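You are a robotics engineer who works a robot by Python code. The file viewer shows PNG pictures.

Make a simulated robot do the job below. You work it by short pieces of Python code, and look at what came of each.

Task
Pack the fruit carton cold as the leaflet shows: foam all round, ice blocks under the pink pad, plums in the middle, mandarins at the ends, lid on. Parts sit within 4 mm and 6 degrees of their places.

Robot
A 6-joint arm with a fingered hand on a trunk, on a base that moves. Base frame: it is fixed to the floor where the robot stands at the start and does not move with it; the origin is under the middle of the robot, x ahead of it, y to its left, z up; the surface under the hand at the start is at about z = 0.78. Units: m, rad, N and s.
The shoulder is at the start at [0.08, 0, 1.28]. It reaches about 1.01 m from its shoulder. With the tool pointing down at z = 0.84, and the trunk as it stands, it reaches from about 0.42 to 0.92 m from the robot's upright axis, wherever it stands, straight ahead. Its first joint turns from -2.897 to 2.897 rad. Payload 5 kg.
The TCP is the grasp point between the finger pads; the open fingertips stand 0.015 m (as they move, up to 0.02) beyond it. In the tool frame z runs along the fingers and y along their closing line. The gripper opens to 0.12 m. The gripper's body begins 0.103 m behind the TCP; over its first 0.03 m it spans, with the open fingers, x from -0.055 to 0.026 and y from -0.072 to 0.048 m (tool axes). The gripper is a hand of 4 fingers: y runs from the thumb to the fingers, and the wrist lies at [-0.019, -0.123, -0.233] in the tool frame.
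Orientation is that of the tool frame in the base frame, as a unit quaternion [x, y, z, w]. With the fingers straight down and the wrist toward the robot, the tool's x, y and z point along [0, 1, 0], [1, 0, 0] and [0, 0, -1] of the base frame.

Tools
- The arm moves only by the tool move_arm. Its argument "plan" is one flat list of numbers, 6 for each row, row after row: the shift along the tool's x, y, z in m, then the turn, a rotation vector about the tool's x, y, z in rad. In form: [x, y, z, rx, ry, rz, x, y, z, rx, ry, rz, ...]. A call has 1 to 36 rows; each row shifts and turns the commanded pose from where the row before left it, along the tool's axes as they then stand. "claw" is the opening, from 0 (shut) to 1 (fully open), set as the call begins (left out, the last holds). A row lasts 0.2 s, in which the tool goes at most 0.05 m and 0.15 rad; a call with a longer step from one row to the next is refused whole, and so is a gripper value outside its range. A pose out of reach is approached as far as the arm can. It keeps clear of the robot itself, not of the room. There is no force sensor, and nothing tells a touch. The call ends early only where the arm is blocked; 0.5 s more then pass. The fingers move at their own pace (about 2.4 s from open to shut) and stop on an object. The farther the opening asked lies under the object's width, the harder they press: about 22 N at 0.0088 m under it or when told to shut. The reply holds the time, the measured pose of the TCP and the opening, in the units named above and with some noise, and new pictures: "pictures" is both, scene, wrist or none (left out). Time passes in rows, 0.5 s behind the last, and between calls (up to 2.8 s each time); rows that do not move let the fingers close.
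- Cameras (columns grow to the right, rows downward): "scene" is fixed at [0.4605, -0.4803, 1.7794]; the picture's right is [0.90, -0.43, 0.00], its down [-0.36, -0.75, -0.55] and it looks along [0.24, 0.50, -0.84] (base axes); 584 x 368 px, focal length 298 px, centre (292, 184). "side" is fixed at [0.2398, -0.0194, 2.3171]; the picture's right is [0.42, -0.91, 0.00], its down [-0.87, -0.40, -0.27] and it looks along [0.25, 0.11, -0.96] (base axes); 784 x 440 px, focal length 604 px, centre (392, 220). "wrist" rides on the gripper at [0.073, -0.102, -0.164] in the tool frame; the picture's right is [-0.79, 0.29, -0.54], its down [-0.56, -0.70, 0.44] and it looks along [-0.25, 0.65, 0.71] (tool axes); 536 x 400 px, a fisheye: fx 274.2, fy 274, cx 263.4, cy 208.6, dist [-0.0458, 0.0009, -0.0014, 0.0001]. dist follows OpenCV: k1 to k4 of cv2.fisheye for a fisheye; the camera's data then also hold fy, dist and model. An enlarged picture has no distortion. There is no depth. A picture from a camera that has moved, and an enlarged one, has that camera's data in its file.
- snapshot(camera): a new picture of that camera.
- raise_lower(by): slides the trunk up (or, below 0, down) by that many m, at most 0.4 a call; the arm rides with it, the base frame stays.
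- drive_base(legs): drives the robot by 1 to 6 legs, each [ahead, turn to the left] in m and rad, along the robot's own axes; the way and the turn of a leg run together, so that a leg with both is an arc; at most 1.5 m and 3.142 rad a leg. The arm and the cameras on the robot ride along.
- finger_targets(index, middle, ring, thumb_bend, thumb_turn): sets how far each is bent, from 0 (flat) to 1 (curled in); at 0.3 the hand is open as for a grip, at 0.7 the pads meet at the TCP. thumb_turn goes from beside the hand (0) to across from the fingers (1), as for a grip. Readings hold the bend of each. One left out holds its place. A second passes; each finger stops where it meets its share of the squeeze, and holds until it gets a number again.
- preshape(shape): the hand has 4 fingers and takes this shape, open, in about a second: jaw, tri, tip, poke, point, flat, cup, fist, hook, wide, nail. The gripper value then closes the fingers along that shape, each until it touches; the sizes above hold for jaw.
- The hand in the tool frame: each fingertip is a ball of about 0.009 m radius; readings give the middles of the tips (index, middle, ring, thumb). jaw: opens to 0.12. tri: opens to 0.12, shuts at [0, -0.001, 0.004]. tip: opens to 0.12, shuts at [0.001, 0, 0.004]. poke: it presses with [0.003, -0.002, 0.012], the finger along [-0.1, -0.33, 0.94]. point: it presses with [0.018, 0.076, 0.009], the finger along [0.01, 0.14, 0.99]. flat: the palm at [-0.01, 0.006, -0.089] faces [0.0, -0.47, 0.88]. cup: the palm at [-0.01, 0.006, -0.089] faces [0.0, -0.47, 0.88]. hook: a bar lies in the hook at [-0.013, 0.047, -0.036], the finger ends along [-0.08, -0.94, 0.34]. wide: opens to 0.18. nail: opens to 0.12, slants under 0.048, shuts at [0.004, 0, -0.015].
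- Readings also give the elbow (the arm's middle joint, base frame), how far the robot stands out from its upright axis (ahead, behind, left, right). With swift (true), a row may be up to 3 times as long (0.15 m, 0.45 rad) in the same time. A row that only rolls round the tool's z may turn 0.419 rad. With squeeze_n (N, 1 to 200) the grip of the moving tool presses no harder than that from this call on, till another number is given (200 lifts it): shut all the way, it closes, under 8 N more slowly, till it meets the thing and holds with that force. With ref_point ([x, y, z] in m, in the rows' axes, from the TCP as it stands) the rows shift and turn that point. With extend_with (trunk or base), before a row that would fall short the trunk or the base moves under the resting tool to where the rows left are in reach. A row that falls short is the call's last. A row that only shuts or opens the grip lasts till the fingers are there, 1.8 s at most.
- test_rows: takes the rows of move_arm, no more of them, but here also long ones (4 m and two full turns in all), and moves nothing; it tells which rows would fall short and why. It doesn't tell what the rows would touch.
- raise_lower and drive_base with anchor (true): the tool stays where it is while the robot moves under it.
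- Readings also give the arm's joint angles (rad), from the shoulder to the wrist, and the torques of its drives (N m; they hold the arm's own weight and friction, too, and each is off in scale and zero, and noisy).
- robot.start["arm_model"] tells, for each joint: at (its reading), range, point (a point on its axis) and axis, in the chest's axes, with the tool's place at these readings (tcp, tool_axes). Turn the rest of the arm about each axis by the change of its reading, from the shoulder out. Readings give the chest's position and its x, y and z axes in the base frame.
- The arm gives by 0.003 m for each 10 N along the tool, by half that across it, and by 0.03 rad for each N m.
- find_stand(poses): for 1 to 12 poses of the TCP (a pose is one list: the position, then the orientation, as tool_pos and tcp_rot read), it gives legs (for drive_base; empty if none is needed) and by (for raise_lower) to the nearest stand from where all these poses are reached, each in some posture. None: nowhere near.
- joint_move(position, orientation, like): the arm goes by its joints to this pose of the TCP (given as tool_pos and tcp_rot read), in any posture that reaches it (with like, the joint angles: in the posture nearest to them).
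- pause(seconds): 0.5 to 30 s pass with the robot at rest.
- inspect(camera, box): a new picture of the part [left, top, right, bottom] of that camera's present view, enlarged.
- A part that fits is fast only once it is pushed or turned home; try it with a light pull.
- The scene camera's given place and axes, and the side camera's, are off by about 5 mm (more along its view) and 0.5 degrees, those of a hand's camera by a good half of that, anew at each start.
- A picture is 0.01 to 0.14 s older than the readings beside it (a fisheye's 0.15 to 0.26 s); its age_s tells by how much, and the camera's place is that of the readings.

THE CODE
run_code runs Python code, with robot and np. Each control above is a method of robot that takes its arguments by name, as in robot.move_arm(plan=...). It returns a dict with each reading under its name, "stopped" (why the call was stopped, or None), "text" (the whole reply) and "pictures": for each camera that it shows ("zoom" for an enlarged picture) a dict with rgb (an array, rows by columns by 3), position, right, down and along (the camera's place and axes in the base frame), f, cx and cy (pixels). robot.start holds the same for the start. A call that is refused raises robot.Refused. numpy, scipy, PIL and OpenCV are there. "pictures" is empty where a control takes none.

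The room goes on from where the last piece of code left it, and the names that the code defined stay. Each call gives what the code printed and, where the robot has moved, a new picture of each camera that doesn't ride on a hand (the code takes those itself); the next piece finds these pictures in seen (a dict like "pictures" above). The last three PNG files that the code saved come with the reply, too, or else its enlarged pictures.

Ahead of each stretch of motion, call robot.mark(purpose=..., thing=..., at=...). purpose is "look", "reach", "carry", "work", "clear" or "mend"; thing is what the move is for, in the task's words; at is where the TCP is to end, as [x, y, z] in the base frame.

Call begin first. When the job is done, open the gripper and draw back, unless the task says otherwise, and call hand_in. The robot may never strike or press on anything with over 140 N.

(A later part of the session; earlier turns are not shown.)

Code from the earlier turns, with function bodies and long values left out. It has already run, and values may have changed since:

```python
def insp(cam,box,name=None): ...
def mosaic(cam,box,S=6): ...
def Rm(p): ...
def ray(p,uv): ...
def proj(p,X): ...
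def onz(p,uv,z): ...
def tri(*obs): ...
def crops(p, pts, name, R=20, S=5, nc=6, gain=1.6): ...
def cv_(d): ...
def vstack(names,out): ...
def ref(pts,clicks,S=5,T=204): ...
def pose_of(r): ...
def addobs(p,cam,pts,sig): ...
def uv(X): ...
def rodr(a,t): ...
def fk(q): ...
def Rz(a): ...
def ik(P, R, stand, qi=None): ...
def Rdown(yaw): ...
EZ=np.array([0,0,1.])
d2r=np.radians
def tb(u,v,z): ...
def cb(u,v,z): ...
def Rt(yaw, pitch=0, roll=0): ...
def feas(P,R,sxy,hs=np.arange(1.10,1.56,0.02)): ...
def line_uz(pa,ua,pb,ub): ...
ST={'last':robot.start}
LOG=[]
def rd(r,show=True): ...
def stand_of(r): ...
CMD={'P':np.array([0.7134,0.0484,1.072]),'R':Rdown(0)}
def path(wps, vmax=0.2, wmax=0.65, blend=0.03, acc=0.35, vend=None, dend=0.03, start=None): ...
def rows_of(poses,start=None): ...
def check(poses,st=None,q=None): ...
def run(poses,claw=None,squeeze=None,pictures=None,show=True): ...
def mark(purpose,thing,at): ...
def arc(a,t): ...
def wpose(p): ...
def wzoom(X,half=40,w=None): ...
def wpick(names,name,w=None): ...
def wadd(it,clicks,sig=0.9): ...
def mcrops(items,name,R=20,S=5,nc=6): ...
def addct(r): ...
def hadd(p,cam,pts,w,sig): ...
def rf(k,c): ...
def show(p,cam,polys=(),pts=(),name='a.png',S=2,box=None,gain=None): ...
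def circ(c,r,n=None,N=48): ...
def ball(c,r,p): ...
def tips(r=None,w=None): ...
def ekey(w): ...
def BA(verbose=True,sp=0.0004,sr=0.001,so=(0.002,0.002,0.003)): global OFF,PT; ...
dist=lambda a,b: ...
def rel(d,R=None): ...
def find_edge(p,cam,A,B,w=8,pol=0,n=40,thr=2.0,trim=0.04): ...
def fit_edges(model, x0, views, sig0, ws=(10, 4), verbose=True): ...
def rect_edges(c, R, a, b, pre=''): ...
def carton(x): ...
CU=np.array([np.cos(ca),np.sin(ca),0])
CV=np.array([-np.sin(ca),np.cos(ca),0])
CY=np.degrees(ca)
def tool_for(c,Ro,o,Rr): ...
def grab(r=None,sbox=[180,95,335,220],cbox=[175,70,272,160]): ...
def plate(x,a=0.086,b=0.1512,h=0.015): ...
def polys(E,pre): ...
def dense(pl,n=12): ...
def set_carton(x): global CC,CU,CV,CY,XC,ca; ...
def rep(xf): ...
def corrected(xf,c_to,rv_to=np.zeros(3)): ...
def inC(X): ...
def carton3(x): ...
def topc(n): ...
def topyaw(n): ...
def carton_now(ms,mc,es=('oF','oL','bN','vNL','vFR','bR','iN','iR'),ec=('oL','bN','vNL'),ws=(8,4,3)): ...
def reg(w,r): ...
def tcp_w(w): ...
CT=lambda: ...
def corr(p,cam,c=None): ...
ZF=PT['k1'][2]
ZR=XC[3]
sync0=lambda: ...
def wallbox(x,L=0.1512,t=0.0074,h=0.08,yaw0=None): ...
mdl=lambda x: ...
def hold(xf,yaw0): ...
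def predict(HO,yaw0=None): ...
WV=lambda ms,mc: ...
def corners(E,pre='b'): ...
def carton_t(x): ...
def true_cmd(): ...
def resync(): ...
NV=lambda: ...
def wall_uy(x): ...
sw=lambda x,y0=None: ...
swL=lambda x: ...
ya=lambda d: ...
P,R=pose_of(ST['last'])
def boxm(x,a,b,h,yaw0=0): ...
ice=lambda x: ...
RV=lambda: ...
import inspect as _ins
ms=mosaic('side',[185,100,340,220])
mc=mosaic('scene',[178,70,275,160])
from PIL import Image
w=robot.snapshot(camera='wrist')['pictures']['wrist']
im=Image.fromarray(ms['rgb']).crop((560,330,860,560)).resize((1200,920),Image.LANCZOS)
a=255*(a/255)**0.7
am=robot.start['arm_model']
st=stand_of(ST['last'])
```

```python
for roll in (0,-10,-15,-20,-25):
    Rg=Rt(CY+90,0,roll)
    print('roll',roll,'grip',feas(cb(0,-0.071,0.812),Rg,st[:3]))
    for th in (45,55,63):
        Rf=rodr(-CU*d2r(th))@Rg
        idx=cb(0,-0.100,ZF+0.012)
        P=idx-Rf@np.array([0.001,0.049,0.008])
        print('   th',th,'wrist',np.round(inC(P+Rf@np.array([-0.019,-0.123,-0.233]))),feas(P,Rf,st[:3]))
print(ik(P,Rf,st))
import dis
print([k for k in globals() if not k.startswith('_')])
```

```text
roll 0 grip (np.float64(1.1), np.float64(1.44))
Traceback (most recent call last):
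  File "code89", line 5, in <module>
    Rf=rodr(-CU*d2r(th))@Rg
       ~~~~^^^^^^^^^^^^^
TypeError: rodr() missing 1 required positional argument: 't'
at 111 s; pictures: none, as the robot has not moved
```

```python
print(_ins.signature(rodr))
from scipy.spatial.transform import Rotation as Rot
def RV(v): return Rot.from_rotvec(np.asarray(v,float)).as_matrix()
for roll in (0,-10,-15,-20,-25):
    Rg=Rt(CY+90,0,roll)
    print('roll',roll,'grip',feas(cb(0,-0.071,0.812),Rg,st[:3]))
    for th in (45,55,63):
        Rf=RV(-CU*d2r(th))@Rg
        idx=cb(0,-0.100,ZF+0.012)
        P=idx-Rf@np.array([0.001,0.049,0.008])
        print('   th',th,'wrist',np.round(inC(P+Rf@np.array([-0.019,-0.123,-0.233]))),feas(P,Rf,st[:3]))
print(ik(P,Rf,st))
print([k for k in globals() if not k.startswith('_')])
```

```text
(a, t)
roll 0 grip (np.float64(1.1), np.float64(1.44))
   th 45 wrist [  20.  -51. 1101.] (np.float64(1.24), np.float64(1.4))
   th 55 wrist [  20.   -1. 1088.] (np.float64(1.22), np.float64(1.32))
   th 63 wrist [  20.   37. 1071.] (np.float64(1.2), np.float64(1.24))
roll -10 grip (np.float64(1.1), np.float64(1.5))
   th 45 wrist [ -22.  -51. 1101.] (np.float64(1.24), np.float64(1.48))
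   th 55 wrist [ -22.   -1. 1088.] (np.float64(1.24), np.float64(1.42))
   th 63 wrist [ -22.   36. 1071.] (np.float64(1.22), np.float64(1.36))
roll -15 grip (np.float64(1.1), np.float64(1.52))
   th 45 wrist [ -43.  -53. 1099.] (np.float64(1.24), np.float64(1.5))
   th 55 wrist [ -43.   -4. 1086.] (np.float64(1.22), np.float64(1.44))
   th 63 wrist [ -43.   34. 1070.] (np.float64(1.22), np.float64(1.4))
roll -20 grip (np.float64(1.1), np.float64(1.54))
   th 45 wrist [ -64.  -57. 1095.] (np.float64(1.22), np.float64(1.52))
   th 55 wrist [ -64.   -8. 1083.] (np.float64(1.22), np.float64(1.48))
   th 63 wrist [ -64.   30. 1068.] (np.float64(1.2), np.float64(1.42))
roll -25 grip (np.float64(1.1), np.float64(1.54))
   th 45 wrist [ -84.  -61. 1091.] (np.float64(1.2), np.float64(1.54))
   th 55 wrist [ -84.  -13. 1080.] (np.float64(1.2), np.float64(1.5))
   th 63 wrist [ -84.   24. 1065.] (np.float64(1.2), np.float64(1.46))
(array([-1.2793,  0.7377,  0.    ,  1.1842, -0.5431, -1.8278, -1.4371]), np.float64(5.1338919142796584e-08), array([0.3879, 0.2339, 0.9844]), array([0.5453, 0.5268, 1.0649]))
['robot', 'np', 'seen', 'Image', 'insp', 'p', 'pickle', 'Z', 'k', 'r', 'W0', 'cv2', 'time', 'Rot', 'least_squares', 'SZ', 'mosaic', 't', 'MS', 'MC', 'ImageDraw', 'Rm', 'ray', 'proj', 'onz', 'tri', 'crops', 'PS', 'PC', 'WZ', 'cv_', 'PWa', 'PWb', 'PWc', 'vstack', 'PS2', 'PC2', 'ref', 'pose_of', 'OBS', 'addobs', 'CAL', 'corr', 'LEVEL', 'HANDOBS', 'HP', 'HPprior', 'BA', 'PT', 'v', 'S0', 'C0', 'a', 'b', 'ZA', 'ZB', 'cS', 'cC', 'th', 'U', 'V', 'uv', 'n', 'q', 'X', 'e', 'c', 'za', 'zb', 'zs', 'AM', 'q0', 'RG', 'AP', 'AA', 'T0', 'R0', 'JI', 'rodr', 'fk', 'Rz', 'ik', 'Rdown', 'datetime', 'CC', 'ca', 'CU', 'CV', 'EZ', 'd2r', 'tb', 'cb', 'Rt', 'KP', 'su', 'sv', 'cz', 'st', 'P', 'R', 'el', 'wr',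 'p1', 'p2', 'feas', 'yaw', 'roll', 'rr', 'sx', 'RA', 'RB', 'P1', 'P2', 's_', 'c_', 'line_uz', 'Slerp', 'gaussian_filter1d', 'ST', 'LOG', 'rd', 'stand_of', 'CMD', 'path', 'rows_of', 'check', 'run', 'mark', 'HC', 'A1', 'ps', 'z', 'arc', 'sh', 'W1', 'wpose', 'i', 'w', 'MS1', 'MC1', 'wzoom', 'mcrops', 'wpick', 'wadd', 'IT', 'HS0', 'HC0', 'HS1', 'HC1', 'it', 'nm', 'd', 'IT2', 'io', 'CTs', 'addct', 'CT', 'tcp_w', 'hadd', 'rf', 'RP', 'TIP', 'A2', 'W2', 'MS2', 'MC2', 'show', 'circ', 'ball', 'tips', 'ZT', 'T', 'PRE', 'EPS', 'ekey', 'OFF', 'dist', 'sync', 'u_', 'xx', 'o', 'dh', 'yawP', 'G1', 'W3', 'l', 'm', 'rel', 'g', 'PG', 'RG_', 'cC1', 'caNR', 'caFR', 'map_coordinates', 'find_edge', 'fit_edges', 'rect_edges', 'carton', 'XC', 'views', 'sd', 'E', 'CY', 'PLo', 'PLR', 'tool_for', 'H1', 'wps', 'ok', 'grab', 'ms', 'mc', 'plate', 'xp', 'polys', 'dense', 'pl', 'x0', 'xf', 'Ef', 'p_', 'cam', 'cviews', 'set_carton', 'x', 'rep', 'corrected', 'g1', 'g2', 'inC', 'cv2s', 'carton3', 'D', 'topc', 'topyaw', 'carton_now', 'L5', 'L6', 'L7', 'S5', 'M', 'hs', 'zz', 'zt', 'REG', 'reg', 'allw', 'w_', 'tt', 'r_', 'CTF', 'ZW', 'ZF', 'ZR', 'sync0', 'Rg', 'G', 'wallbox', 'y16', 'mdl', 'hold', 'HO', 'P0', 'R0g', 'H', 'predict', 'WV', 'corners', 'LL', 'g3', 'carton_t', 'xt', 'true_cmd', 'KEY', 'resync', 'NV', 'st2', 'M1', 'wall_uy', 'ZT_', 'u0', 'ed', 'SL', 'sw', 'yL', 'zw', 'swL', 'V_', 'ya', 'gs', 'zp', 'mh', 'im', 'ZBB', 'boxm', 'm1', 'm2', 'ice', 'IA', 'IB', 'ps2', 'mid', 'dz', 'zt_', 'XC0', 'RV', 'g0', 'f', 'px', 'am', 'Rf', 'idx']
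at 111 s; pictures: none, as the robot has not moved
```

```python
print(type(LOG),len(LOG))
seen_=set()
for r in LOG:
    try:
        key=(r['shape'],round(r['gripper_width'],3))
        if key in seen_: continue
        seen_.add(key)
        print(r['clock'],r['shape'],r['gripper_width'],r['bend'],r['fingertips'])
    except Exception as e: print('err',e); break
Rg=Rt(CY+90,0,-15)
for cz in (1.26,1.30,1.32,1.36):
    s=(st[0],st[1],st[2],cz)
    q,e,el,wr=ik(cb(0,-0.071,0.812),Rg,s); print(cz,np.round(q,2),e,'elbow uv',np.round(uv(el),3),el[2],np.round(wr,3))
    Rf=RV(-CU*d2r(63))@Rg; P=cb(0,-0.100,ZF+0.012)-Rf@np.array([0.001,0.049,0.008])
    q,e,el,wr=ik(P,Rf,s); print('   ',np.round(q,2),e,'elbow uv',np.round(uv(el),3),el[2],np.round(wr,3))
```

```text
<class 'list'> 48
0.9 tip 0.1158 [0.32, 0.9, 0.94, 0.3, 0.97] [[-0.0002, 0.0637, 0.0052], [-0.0127, -0.0043, -0.0501], [-0.0336, -0.0088, -0.0629], [0.0002, -0.0714, 0.0021]]
3.0 tip 0.0338 [0.63, 0.94, 0.96, 0.59, 1.0] [[0.0012, 0.0199, 0.004], [-0.0116, -0.0053, -0.0566], [-0.0337, -0.0081, -0.0669], [-0.0002, -0.0241, 0.003]]
5.4 tip 0.0349 [0.57, 0.93, 0.95, 0.58, 1.0] [[0.0, 0.0266, 0.0055], [-0.011, -0.0035, -0.0554], [-0.0329, -0.0077, -0.0655], [0.0006, -0.0277, 0.0044]]
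13.6 tip 0.0333 [0.58, 0.93, 0.95, 0.59, 1.0] [[0.0004, 0.0259, 0.0054], [-0.0106, -0.0046, -0.0555], [-0.0329, -0.0077, -0.0655], [0.0001, -0.0251, 0.0028]]
15.2 tip 0.0276 [0.62, 0.98, 0.99, 0.61, 1.0] [[0.0016, 0.0205, 0.0048], [-0.0107, -0.0045, -0.0649], [-0.0329, -0.0079, -0.0726], [-0.0003, -0.0238, 0.0034]]
15.9 tip 0.0294 [0.63, 0.99, 1.0, 0.6, 1.0] [[0.0016, 0.0205, 0.0048], [-0.011, -0.0036, -0.0674], [-0.0337, -0.0064, -0.0766], [0.0001, -0.0229, 0.0025]]
20.4 tip 0.0245 [0.62, 0.99, 1.0, 0.61, 1.0] [[0.0017, 0.0199, 0.0053], [-0.0116, -0.0038, -0.0655], [-0.0331, -0.0054, -0.0744], [0.0004, -0.0232, 0.0043]]
25.7 tip 0.0259 [0.62, 0.98, 1.0, 0.61, 1.0] [[0.001, 0.02, 0.0053], [-0.0107, -0.0036, -0.0662], [-0.0333, -0.0065, -0.0746], [0.0008, -0.0228, 0.0027]]
30.9 tri 0.112 [0.3, 0.33, 0.95, 0.34, 0.98] [[0.0107, 0.0683, 0.0041], [-0.0126, 0.0649, 0.0055], [-0.0337, -0.008, -0.0655], [0.0002, -0.0678, 0.0023]]
33.6 tri 0.033 [0.59, 0.59, 0.95, 0.59, 1.0] [[0.0121, 0.0264, 0.0047], [-0.0108, 0.0264, 0.0046], [-0.0329, -0.0082, -0.0649], [0.0004, -0.0268, 0.0035]]
36.2 tri 0.0118 [0.66, 0.66, 0.98, 0.67, 1.0] [[0.0109, 0.015, 0.0045], [-0.0127, 0.0145, 0.0035], [-0.0338, -0.0079, -0.0705], [-0.0002, -0.014, 0.0039]]
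48.2 tri 0.0307 [0.6, 0.57, 0.95, 0.6, 1.0] [[0.011, 0.0243, 0.005], [-0.0107, 0.0278, 0.0055], [-0.0327, -0.0076, -0.0658], [-0.0004, -0.0253, 0.0042]]
54.9 tri 0.0102 [0.65, 0.66, 0.96, 0.66, 1.0] [[0.0113, 0.0149, 0.0047], [-0.011, 0.0148, 0.0045], [-0.0333, -0.008, -0.0669], [-0.0004, -0.015, 0.0037]]
61.7 tri 0.011 [0.67, 0.67, 1.0, 0.67, 1.0] [[0.0108, 0.014, 0.0053], [-0.0108, 0.0144, 0.0042], [-0.0329, -0.005, -0.0784], [-0.0004, -0.015, 0.0037]]
63.8 tri 0.0248 [0.62, 0.62, 0.96, 0.62, 1.0] [[0.0107, 0.0209, 0.0058], [-0.0112, 0.0209, 0.0039], [-0.0333, -0.0091, -0.067], [-0.0005, -0.0222, 0.0029]]
68.3 tri 0.0319 [0.59, 0.59, 0.95, 0.59, 1.0] [[0.0112, 0.0246, 0.0051], [-0.0104, 0.0254, 0.0039], [-0.0323, -0.0081, -0.0644], [-0.0003, -0.0253, 0.0027]]
74.6 tri 0.0131 [0.67, 0.67, 0.95, 0.64, 1.0] [[0.0113, 0.0129, 0.004], [-0.0106, 0.0133, 0.0047], [-0.0323, -0.0081, -0.0644], [0.0, -0.0202, 0.0038]]
86.0 tri 0.0229 [0.63, 0.62, 0.96, 0.63, 1.0] [[0.012, 0.0199, 0.0043], [-0.0118, 0.0208, 0.0052], [-0.0334, -0.0081, -0.0673], [0.0002, -0.023, 0.0046]]
91.6 tip 0.1077 [0.32, 0.91, 0.95, 0.33, 0.98] [[0.0007, 0.067, 0.0036], [-0.0126, -0.0037, -0.0529], [-0.0331, -0.0077, -0.0664], [0.0, -0.0671, 0.0026]]
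95.3 tip 0.0301 [0.59, 0.93, 0.95, 0.6, 1.0] [[0.0013, 0.0235, 0.0047], [-0.0109, -0.0047, -0.0564], [-0.0325, -0.0079, -0.0654], [-0.0003, -0.0257, 0.0026]]
97.0 tip 0.0087 [0.67, 0.97, 0.99, 0.65, 1.0] [[0.0017, 0.0126, 0.0049], [-0.0111, -0.0034, -0.0646], [-0.0335, -0.0078, -0.0722], [-0.0004, -0.0164, 0.0025]]
102.4 tip 0.0082 [0.67, 1.0, 1.0, 0.65, 1.0] [[0.0022, 0.0107, 0.0049], [-0.0102, -0.0034, -0.0691], [-0.0338, -0.0057, -0.0781], [-0.0004, -0.0164, 0.0025]]
110.1 tip 0.0222 [0.61, 0.94, 0.96, 0.62, 1.0] [[0.0014, 0.0209, 0.0047], [-0.0111, -0.005, -0.0579], [-0.0328, -0.0094, -0.0671], [0.0008, -0.022, 0.0043]]
110.6 tip 0.0228 [0.62, 0.93, 0.95, 0.63, 1.0] [[0.0012, 0.0206, 0.0054], [-0.0107, -0.0034, -0.0567], [-0.0326, -0.0093, -0.0658], [0.0008, -0.022, 0.0043]]
1.26 [-0.92  0.56  0.    1.45  0.54 -1.56 -1.25] 1.706345002298219e-06 elbow uv [0.45  0.008 0.935] 0.9349629975928433 [0.675 0.346 1.042]
    [-1.25  0.86  0.    0.95 -0.5  -1.86 -1.29] 4.248294727764111e-06 elbow uv [0.465 0.135 1.025] 1.0247339269696407 [0.578 0.553 1.07 ]
1.3 [-0.92  0.53  0.    1.37  0.55 -1.47 -1.3 ] 5.672586455565862e-06 elbow uv [0.442 0.004 0.968] 0.9681928718944883 [0.675 0.346 1.042]
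    [-1.25  0.85  0.    0.86 -0.48 -1.77 -1.24] 8.684614647987959e-07 elbow uv [0.463 0.133 1.061] 1.060693526352502 [0.578 0.553 1.07 ]
1.32 [-0.92  0.52  0.    1.33  0.55 -1.43 -1.33] 9.84869777446473e-06 elbow uv [0.439 0.003 0.986] 0.9857634631222226 [0.675 0.346 1.042]
    [-1.25  0.85  0.    0.8  -0.48 -1.72 -1.21] 1.837998593202247e-06 elbow uv [0.463 0.133 1.081] 1.0807537301470966 [0.578 0.553 1.07 ]
1.36 [-0.92  0.51  0.    1.23  0.56 -1.33 -1.39] 1.0991634043577809e-07 elbow uv [0.435 0.001 1.023] 1.022893815170709 [0.675 0.346 1.042]
    [-1.25  0.87  0.    0.64 -0.47 -1.59 -1.15] 1.5261031543574857e-06 elbow uv [0.467 0.137 1.127] 1.1273820573631017 [0.578 0.553 1.07 ]
at 111 s; pictures: none, as the robot has not moved
```

```python
resync()
Rg=Rt(CY+90,0,-15)
P0=CMD['P'].copy()
print(inC(P0))
wps=[(P0+np.array([0,0,0.012])+CV*0.012,CMD['R']),(cb(0.0,-0.066,0.925),Rg)]
ps=path(wps,vmax=0.06,wmax=0.3)
print(len(ps)); check(ps)
mark('mend','right short foam wall',cb(0,-0.0705,0.8195))
r=run(ps,claw=1.0,squeeze=8,pictures='wrist')
print(np.round([inC(t) for t in tips()],1))
Image.fromarray(r['pictures']['wrist']['rgb']).resize((1072,800),Image.LANCZOS).save('w.png')
```

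```text
24 true - mine mm [ 0.7 -0.2  0. ] deg [-0.02 -0.02  0.01]
[  -2.5447 -143.1574  911.0211]
8
rows 8 max err 0.0000 min elbow bend 1.58 min j6 -1.77 elbow z min 0.91 max dq 0.06
t=112.7 stopped None pos [0.6585 0.4791 0.9243] yaw 114.95 z [ 0.2316  0.1101 -0.9666] w 0.1075
   off cmd mm [-0.3 -0.6 -0.7] deg [0.06 0.18 0.18]
[[   0.2    1.1  922. ]
 [  -4.7  -70.   981.8]
 [  14.1  -75.8  996.2]
 [   0.1 -136.1  922.6]]
at 113 s; pictures: scene, side, w.png
```

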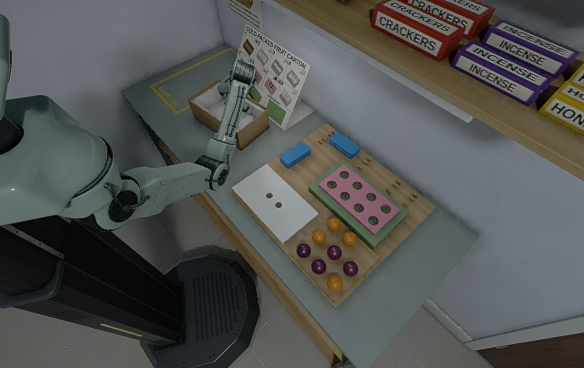

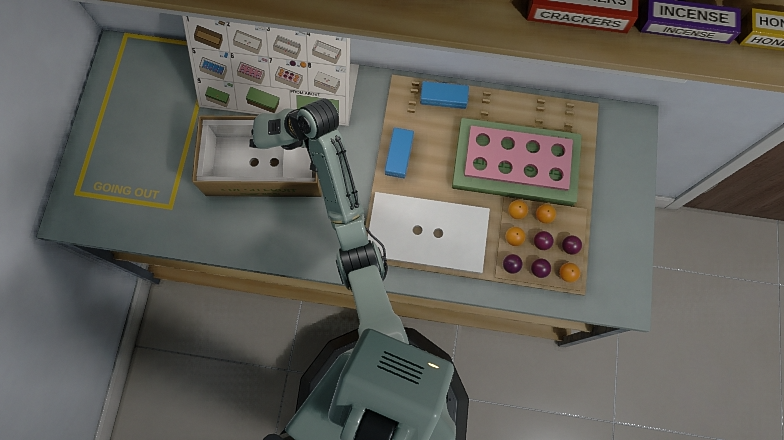

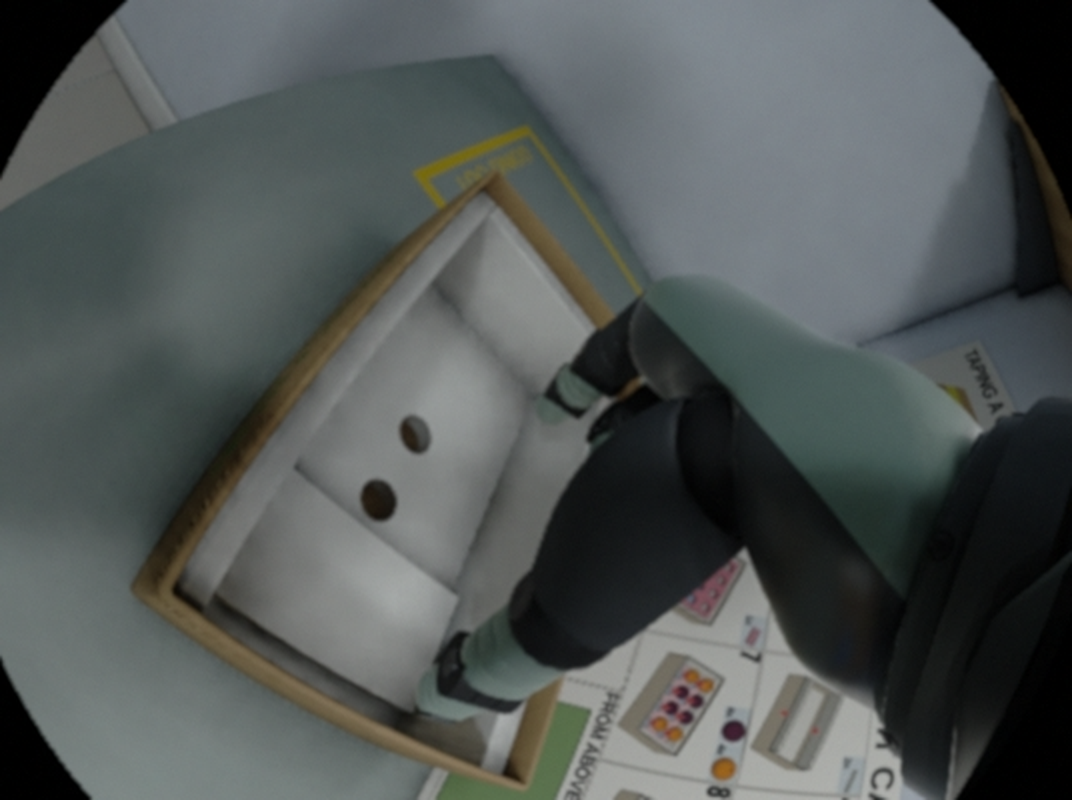

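```python
w=robot.snapshot(camera='wrist')['pictures']['wrist']
def rectC(u0,u1,v0,v1,z): return np.array([cb(u0,v0,z),cb(u1,v0,z),cb(u1,v1,z),cb(u0,v1,z),cb(u0,v0,z)])
wz=wzoom(cb(0,-0.115,0.83),half=110)
pl=[dense(rectC(-0.0877,0.0877,-0.1527,0.1527,ZR)),dense(rectC(-0.0695,0.0705,-0.133,-0.053,ZF+0.015)),dense(rectC(-0.0862,0.0862,-0.1512,0.1512,ZF))]
print(type(wz), wz.keys() if isinstance(wz,dict) else None)
T=tips()
show(wz,'wrist',polys=pl+[ball(T[3],0.009,wz)],name='a.png',S=2)
r=ST['last']; print(r['gripper_width'])
```

```text
<class 'dict'> dict_keys(['position', 'right', 'down', 'along', 'f', 'cx', 'cy', 'age_s', 'rgb'])
0.1075
at 115 s; pictures: a.png
```

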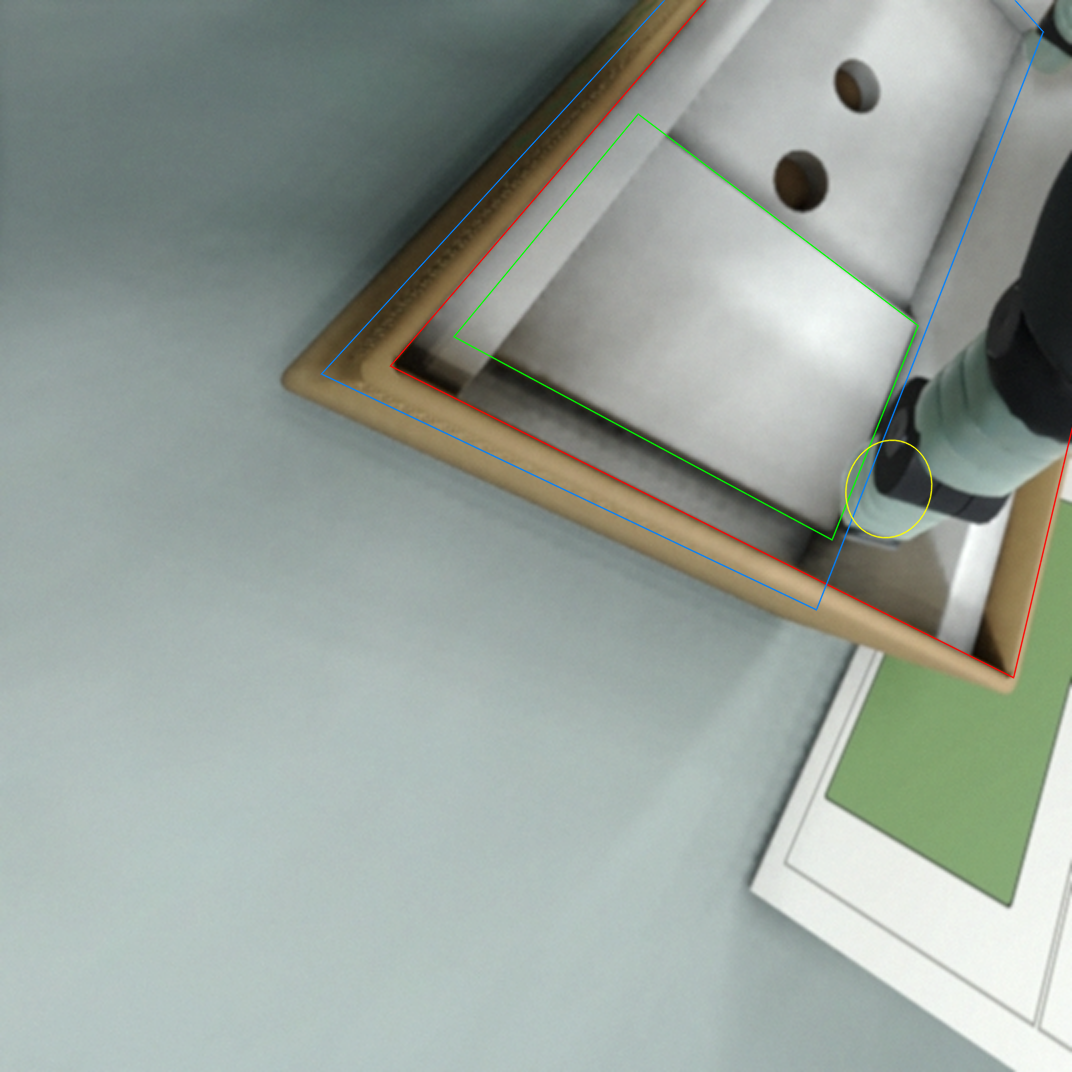

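```python
resync()
wps=[(cb(0.0,-0.0675,0.88),Rg),(cb(0,-0.0695,ZF+0.0232),Rg)]
ps=path(wps,vmax=0.09,vend=0.025,dend=0.02)
check(ps)
tq0=np.array(ST['last']['joint torques'])
r=run(ps,pictures='wrist')
print(np.round([inC(t) for t in tips()],1), r['fingertips'], r['joint torques'],tq0)
wz=wzoom(cb(0,-0.10,0.82),half=120)
T=tips()
show(wz,'wrist',polys=pl+[ball(T[3],0.009,wz),ball(T[0],0.009,wz)],name='a.png',S=2)
```

```text
24 true - mine mm [-0.1  0.1 -0.4] deg [-0.01  0.01  0.02]
rows 10 max err 0.0000 min elbow bend 1.46 min j6 -1.76 elbow z min 0.94 max dq 0.03
t=120.6 stopped None pos [0.6604 0.4775 0.8187] yaw 114.95 z [ 0.2335  0.1105 -0.9661] w 0.1075
   off cmd mm [ 0.1  1.  -1.2] deg [0.08 0.07 0.18]
[[   1.3   -1.2  816.4]
 [  -3.8  -72.2  876.2]
 [  15.1  -78.1  890.7]
 [   1.2 -138.4  817. ]] [[-0.0003, 0.0675, 0.0026], [-0.0107, -0.0034, -0.0567], [-0.0326, -0.0093, -0.0658], [0.0, -0.0697, 0.0016]] [0.56, 18.07, -1.54, 8.14, 1.65, 0.65, 0.08] [-0.33 19.8  -1.16  7.42  1.38  0.68  0.12]
at 121 s; pictures: scene, side, a.png
```

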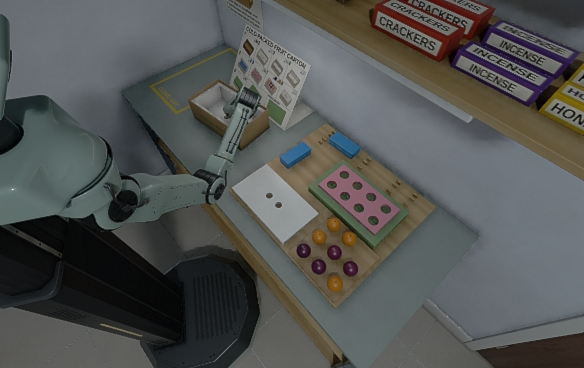

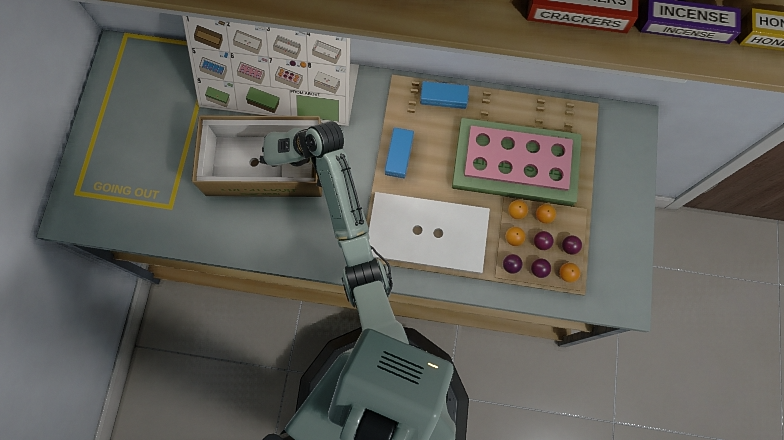

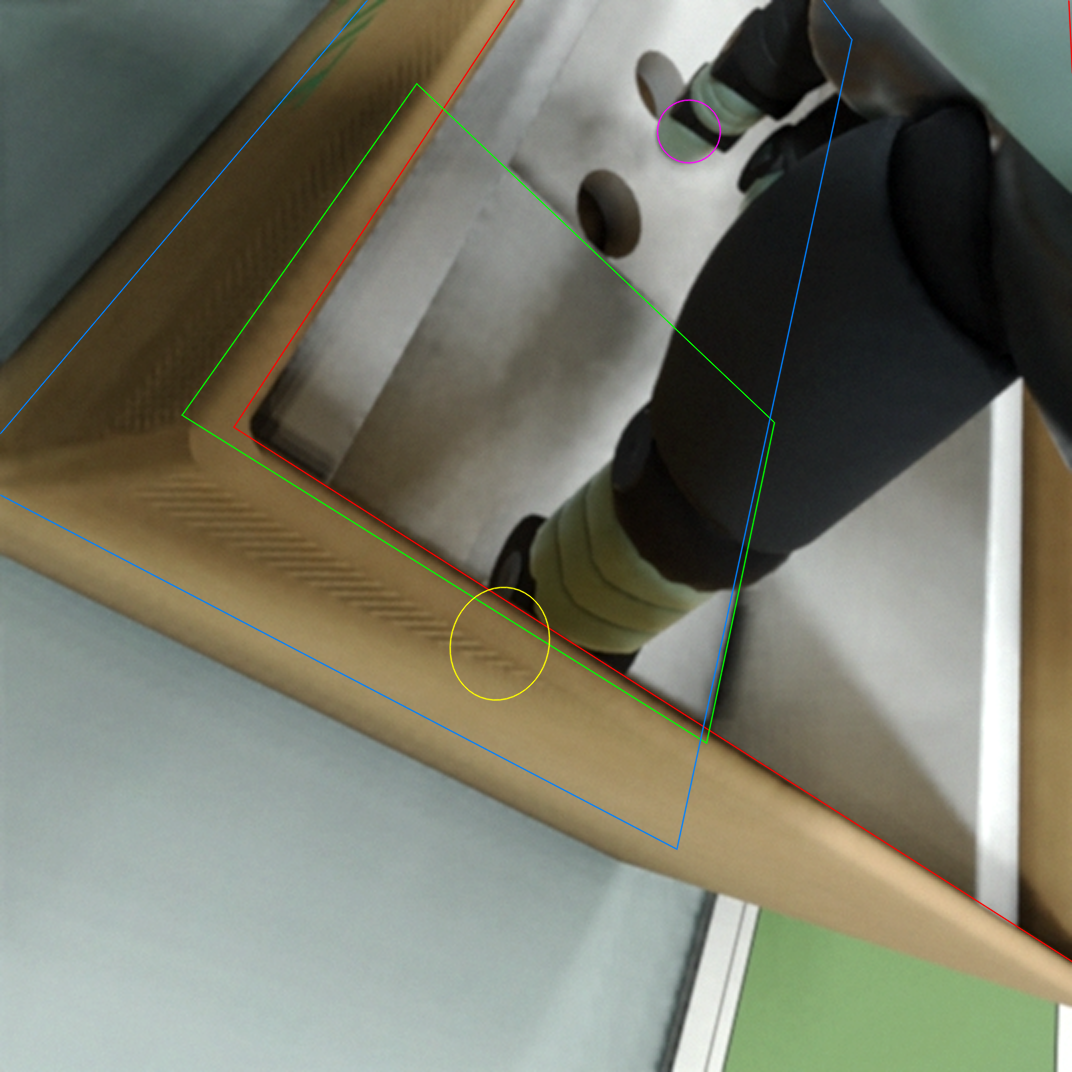

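```python
P=CMD['P']
ps=[(P+EZ*0.0012,Rg),(P+EZ*0.0015,Rg),(P+EZ*0.0015,Rg)]
r=run(ps,claw=0.76,squeeze=6,pictures='wrist')
print(np.round([inC(t) for t in tips()],1), r['fingertips'], r['joint torques'])
wz=wzoom(cb(0,-0.09,0.82),half=120)
T=tips()
pl2=[pl[0],dense(rectC(-0.0695,0.0705,-0.118,-0.038,ZF+0.015))]
show(wz,'wrist',polys=pl2+[ball(T[3],0.009,wz),ball(T[0],0.009,wz)],name='a.png',S=2)
```

```text
t=124.2 stopped None pos [0.6587 0.476  0.8208] yaw 114.95 z [ 0.2335  0.1105 -0.9661] w 0.0974
   off cmd mm [-1.6 -0.5 -0.6] deg [0.08 0.07 0.18]
[[   0.1  -17.4  815.1]
 [  -6.1  -73.   878.7]
 [  12.7  -77.9  894. ]
 [  -0.6 -124.9  816.5]] [[-0.0003, 0.0519, 0.0061], [-0.0106, -0.0036, -0.0571], [-0.0327, -0.0085, -0.067], [0.0002, -0.0556, 0.0043]] [0.3, 18.35, -1.62, 8.29, 1.54, 0.58, 0.18]
at 124 s; pictures: scene, side, a.png
```

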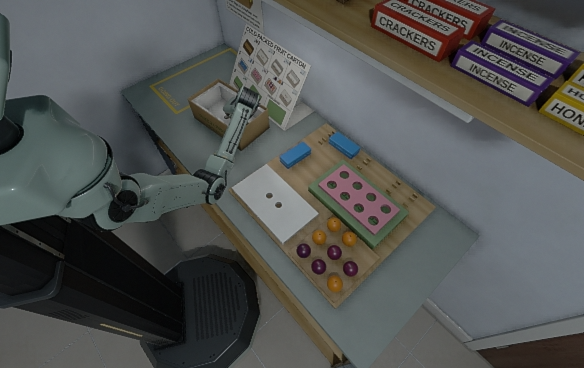

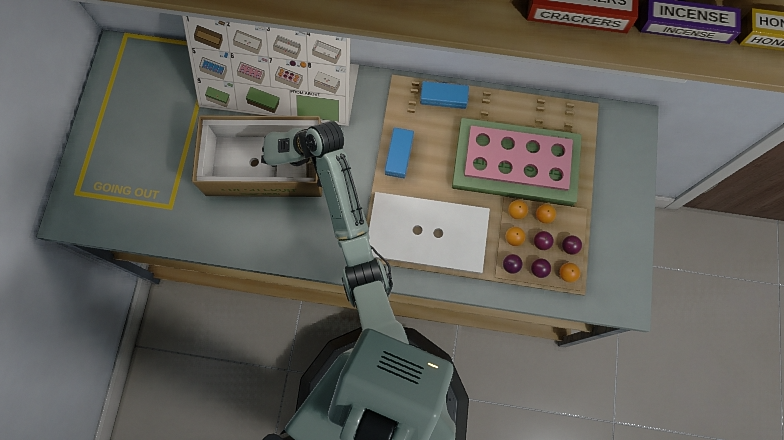

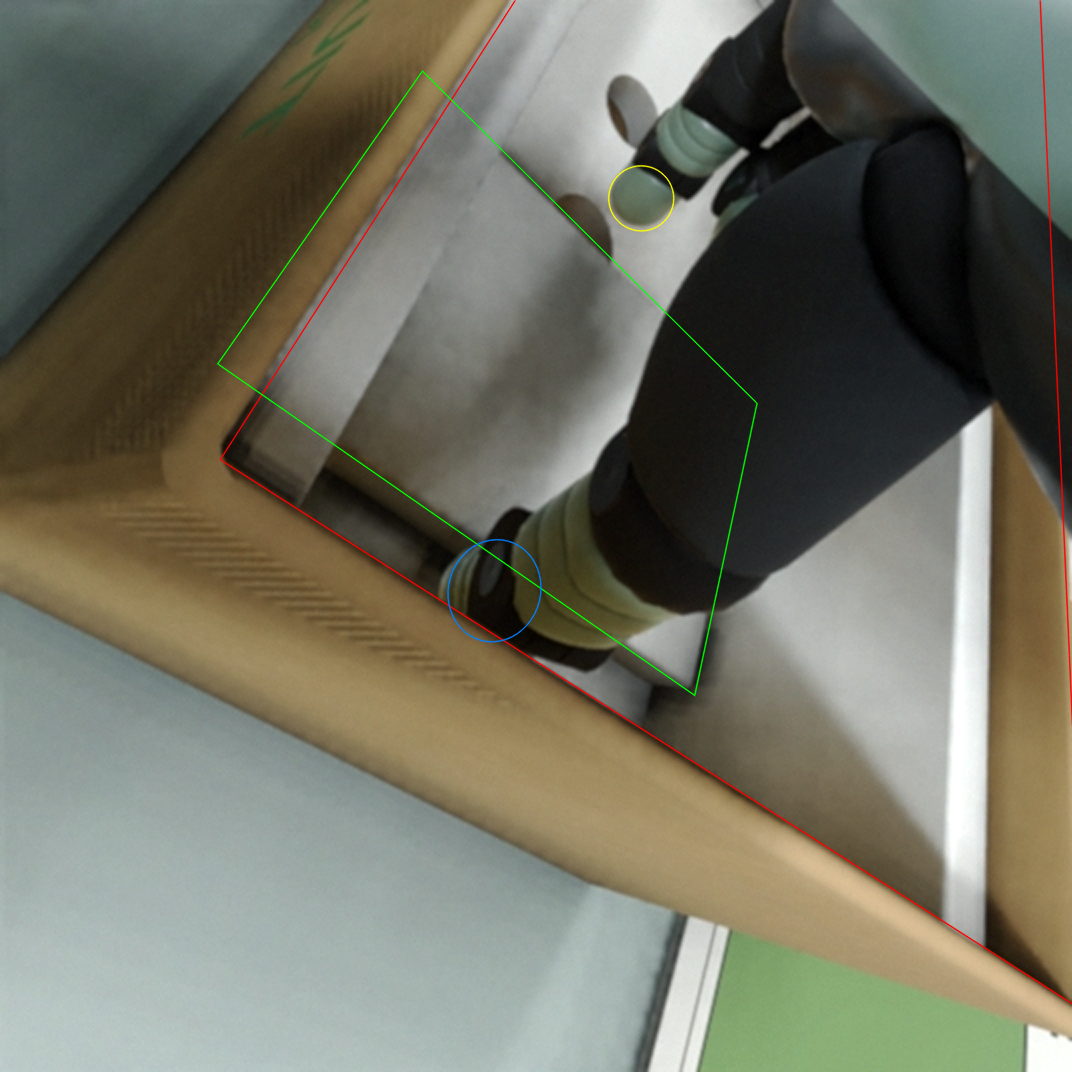

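```python
resync()
P=CMD['P'].copy()
Pg=P-CV*0.0075-EZ*0.0098
ps=[(P-CV*0.003,Rg),(P-CV*0.0065-EZ*0.002,Rg),(P-CV*0.0075-EZ*0.0065,Rg),(Pg,Rg)]
r=run(ps)
print(np.round([inC(t) for t in tips()],1), r['joint torques'])
r=run([(Pg,Rg)],claw=0.0,squeeze=6,pictures='wrist')
print(np.round([inC(t) for t in tips()],1), r['fingertips'], r['joint torques'])
wz=wzoom(cb(0,-0.09,0.82),half=120)
T=tips()
pl2=[pl[0],dense(rectC(-0.0695,0.0705,-0.118,-0.038,ZF+0.015))]
show(wz,'wrist',polys=pl2+[ball(T[3],0.009,wz),ball(T[0],0.009,wz)],name='a.png',S=2)
```

```text
24 true - mine mm [0.  0.3 0. ] deg [ 0.02  0.03 -0.01]
t=125.4 stopped None pos [0.6627 0.469  0.812 ] yaw 114.80 z [ 0.2364  0.1069 -0.9658] w 0.087
   off cmd mm [-0.8 -1.   0.4] deg [-0.1  -0.09  0.03]
[[   0.3  -21.8  808.7]
 [  -4.4  -80.9  869. ]
 [  14.   -85.6  884.9]
 [  -1.1 -133.   809.5]] [0.72, 15.76, -1.6, 7.66, 0.97, 0.4, 0.12]
t=126.9 stopped None pos [0.6635 0.4687 0.8124] yaw 114.75 z [ 0.2396  0.1015 -0.9656] w 0.0724
   off cmd mm [ 0.  -1.3  0.8] deg [-0.41 -0.27 -0.01]
[[   1.1  -33.9  807.8]
 [  -4.6  -81.6  876.7]
 [  12.9  -85.4  889.6]
 [   0.9 -127.5  810.2]] [[-0.0003, 0.0441, 0.0045], [-0.0126, -0.0042, -0.0632], [-0.0328, -0.0081, -0.071], [-0.0005, -0.0495, 0.0029]] [-0.07, 16.49, -1.41, 7.1, 1.89, 0.48, 0.13]
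at 127 s; pictures: scene, side, a.png
```

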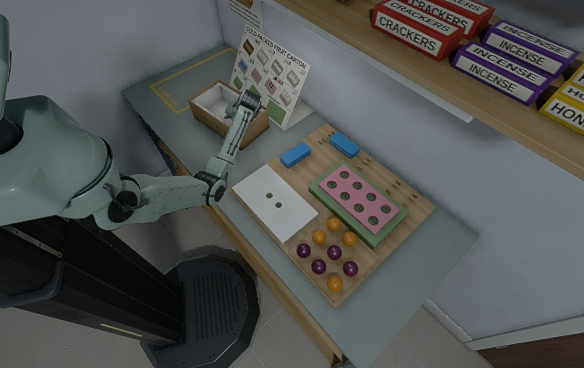

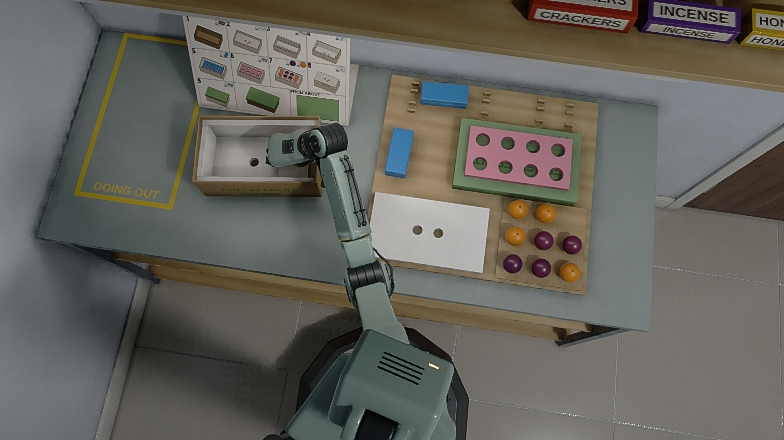

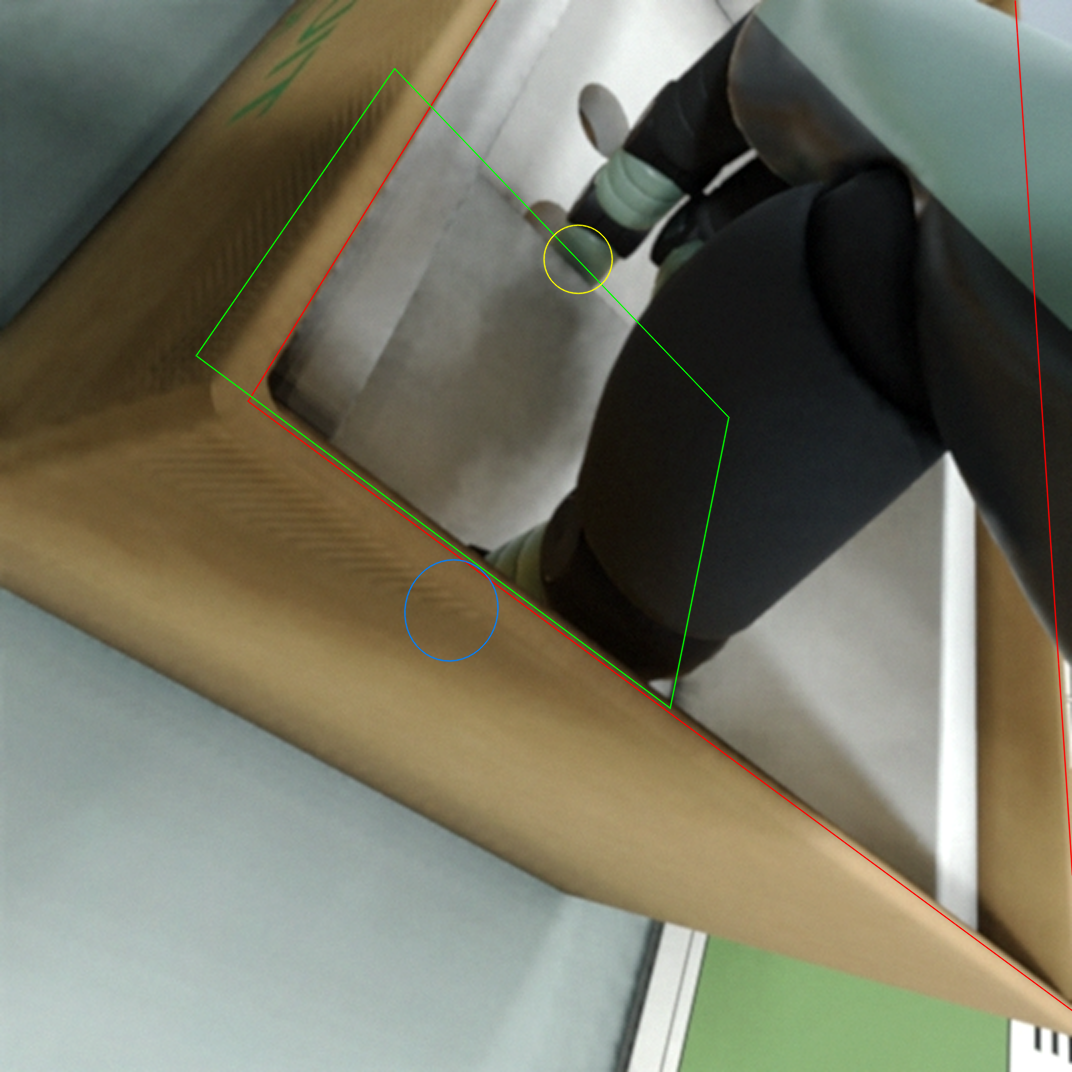

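```python
resync()
R0_=CMD['R'].copy(); P0_=CMD['P'].copy()
ti=np.array([-0.0003,0.0441,0.0050])
I0=P0_+R0_@ti
meas=tips()[0]
print('cmd idx',inC(I0),'meas',inC(meas))
def tiltpose(th,dv,dh):
    R=RV(-CU*d2r(th))@R0_
    I=I0+CV*dv+EZ*dh
    return (I-R@ti,R)
DV=(-96.5-inC(I0)[1])/1000
N=16; ps=[]
for i in range(1,N+1):
    s=i/N; s=0.5*(s*s*(3-2*s))+0.5*s
    th=63*s
    ps.append(tiltpose(th,DV*(1-np.cos(d2r(th)))/(1-np.cos(d2r(63))),0.003*min(1,i/3)))
check(ps)
r=run(ps,pictures='wrist')
print(np.round([inC(t) for t in tips()],1), r['fingertips'], r['joint torques'])
wz=wzoom(cb(0,-0.12,0.85),half=130)
T=tips()
show(wz,'wrist',polys=[pl[0],ball(T[3],0.009,wz),ball(T[0],0.009,wz)],name='a.png',S=2)
ms=mosaic('side',[185,100,340,220]); Image.fromarray(ms['rgb']).save('ms.png')
```

```text
24 true - mine mm [-0.2 -0.6 -0.2] deg [-0.02 -0.03 -0.01]
cmd idx [  1.3115 -33.1366 806.6005] meas [  1.132  -33.9003 807.7585]
rows 16 max err 0.0000 min elbow bend 0.92 min j6 -1.85 elbow z min 0.94 max dq 0.08
t=130.5 stopped None pos [0.6778 0.4377 0.8504] yaw 114.50 z [ 0.5987 -0.6702 -0.4386] w 0.0722
   off cmd mm [-0.1  0.1 -0.7] deg [ 0.18 -0.14  0.14]
[[   1.2  -95.8  809.2]
 [  -8.   -50.7  885.4]
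 [  10.9  -40.   892.9]
 [   2.1 -136.4  892.9]] [[-0.0003, 0.0441, 0.0045], [-0.0112, -0.0032, -0.0701], [-0.0328, -0.005, -0.0776], [-0.0019, -0.0489, 0.0029]] [0.37, 21.93, -1.39, 8.44, -1.31, -0.06, 0.02]
at 131 s; pictures: scene, side, a.png, ms.png
```

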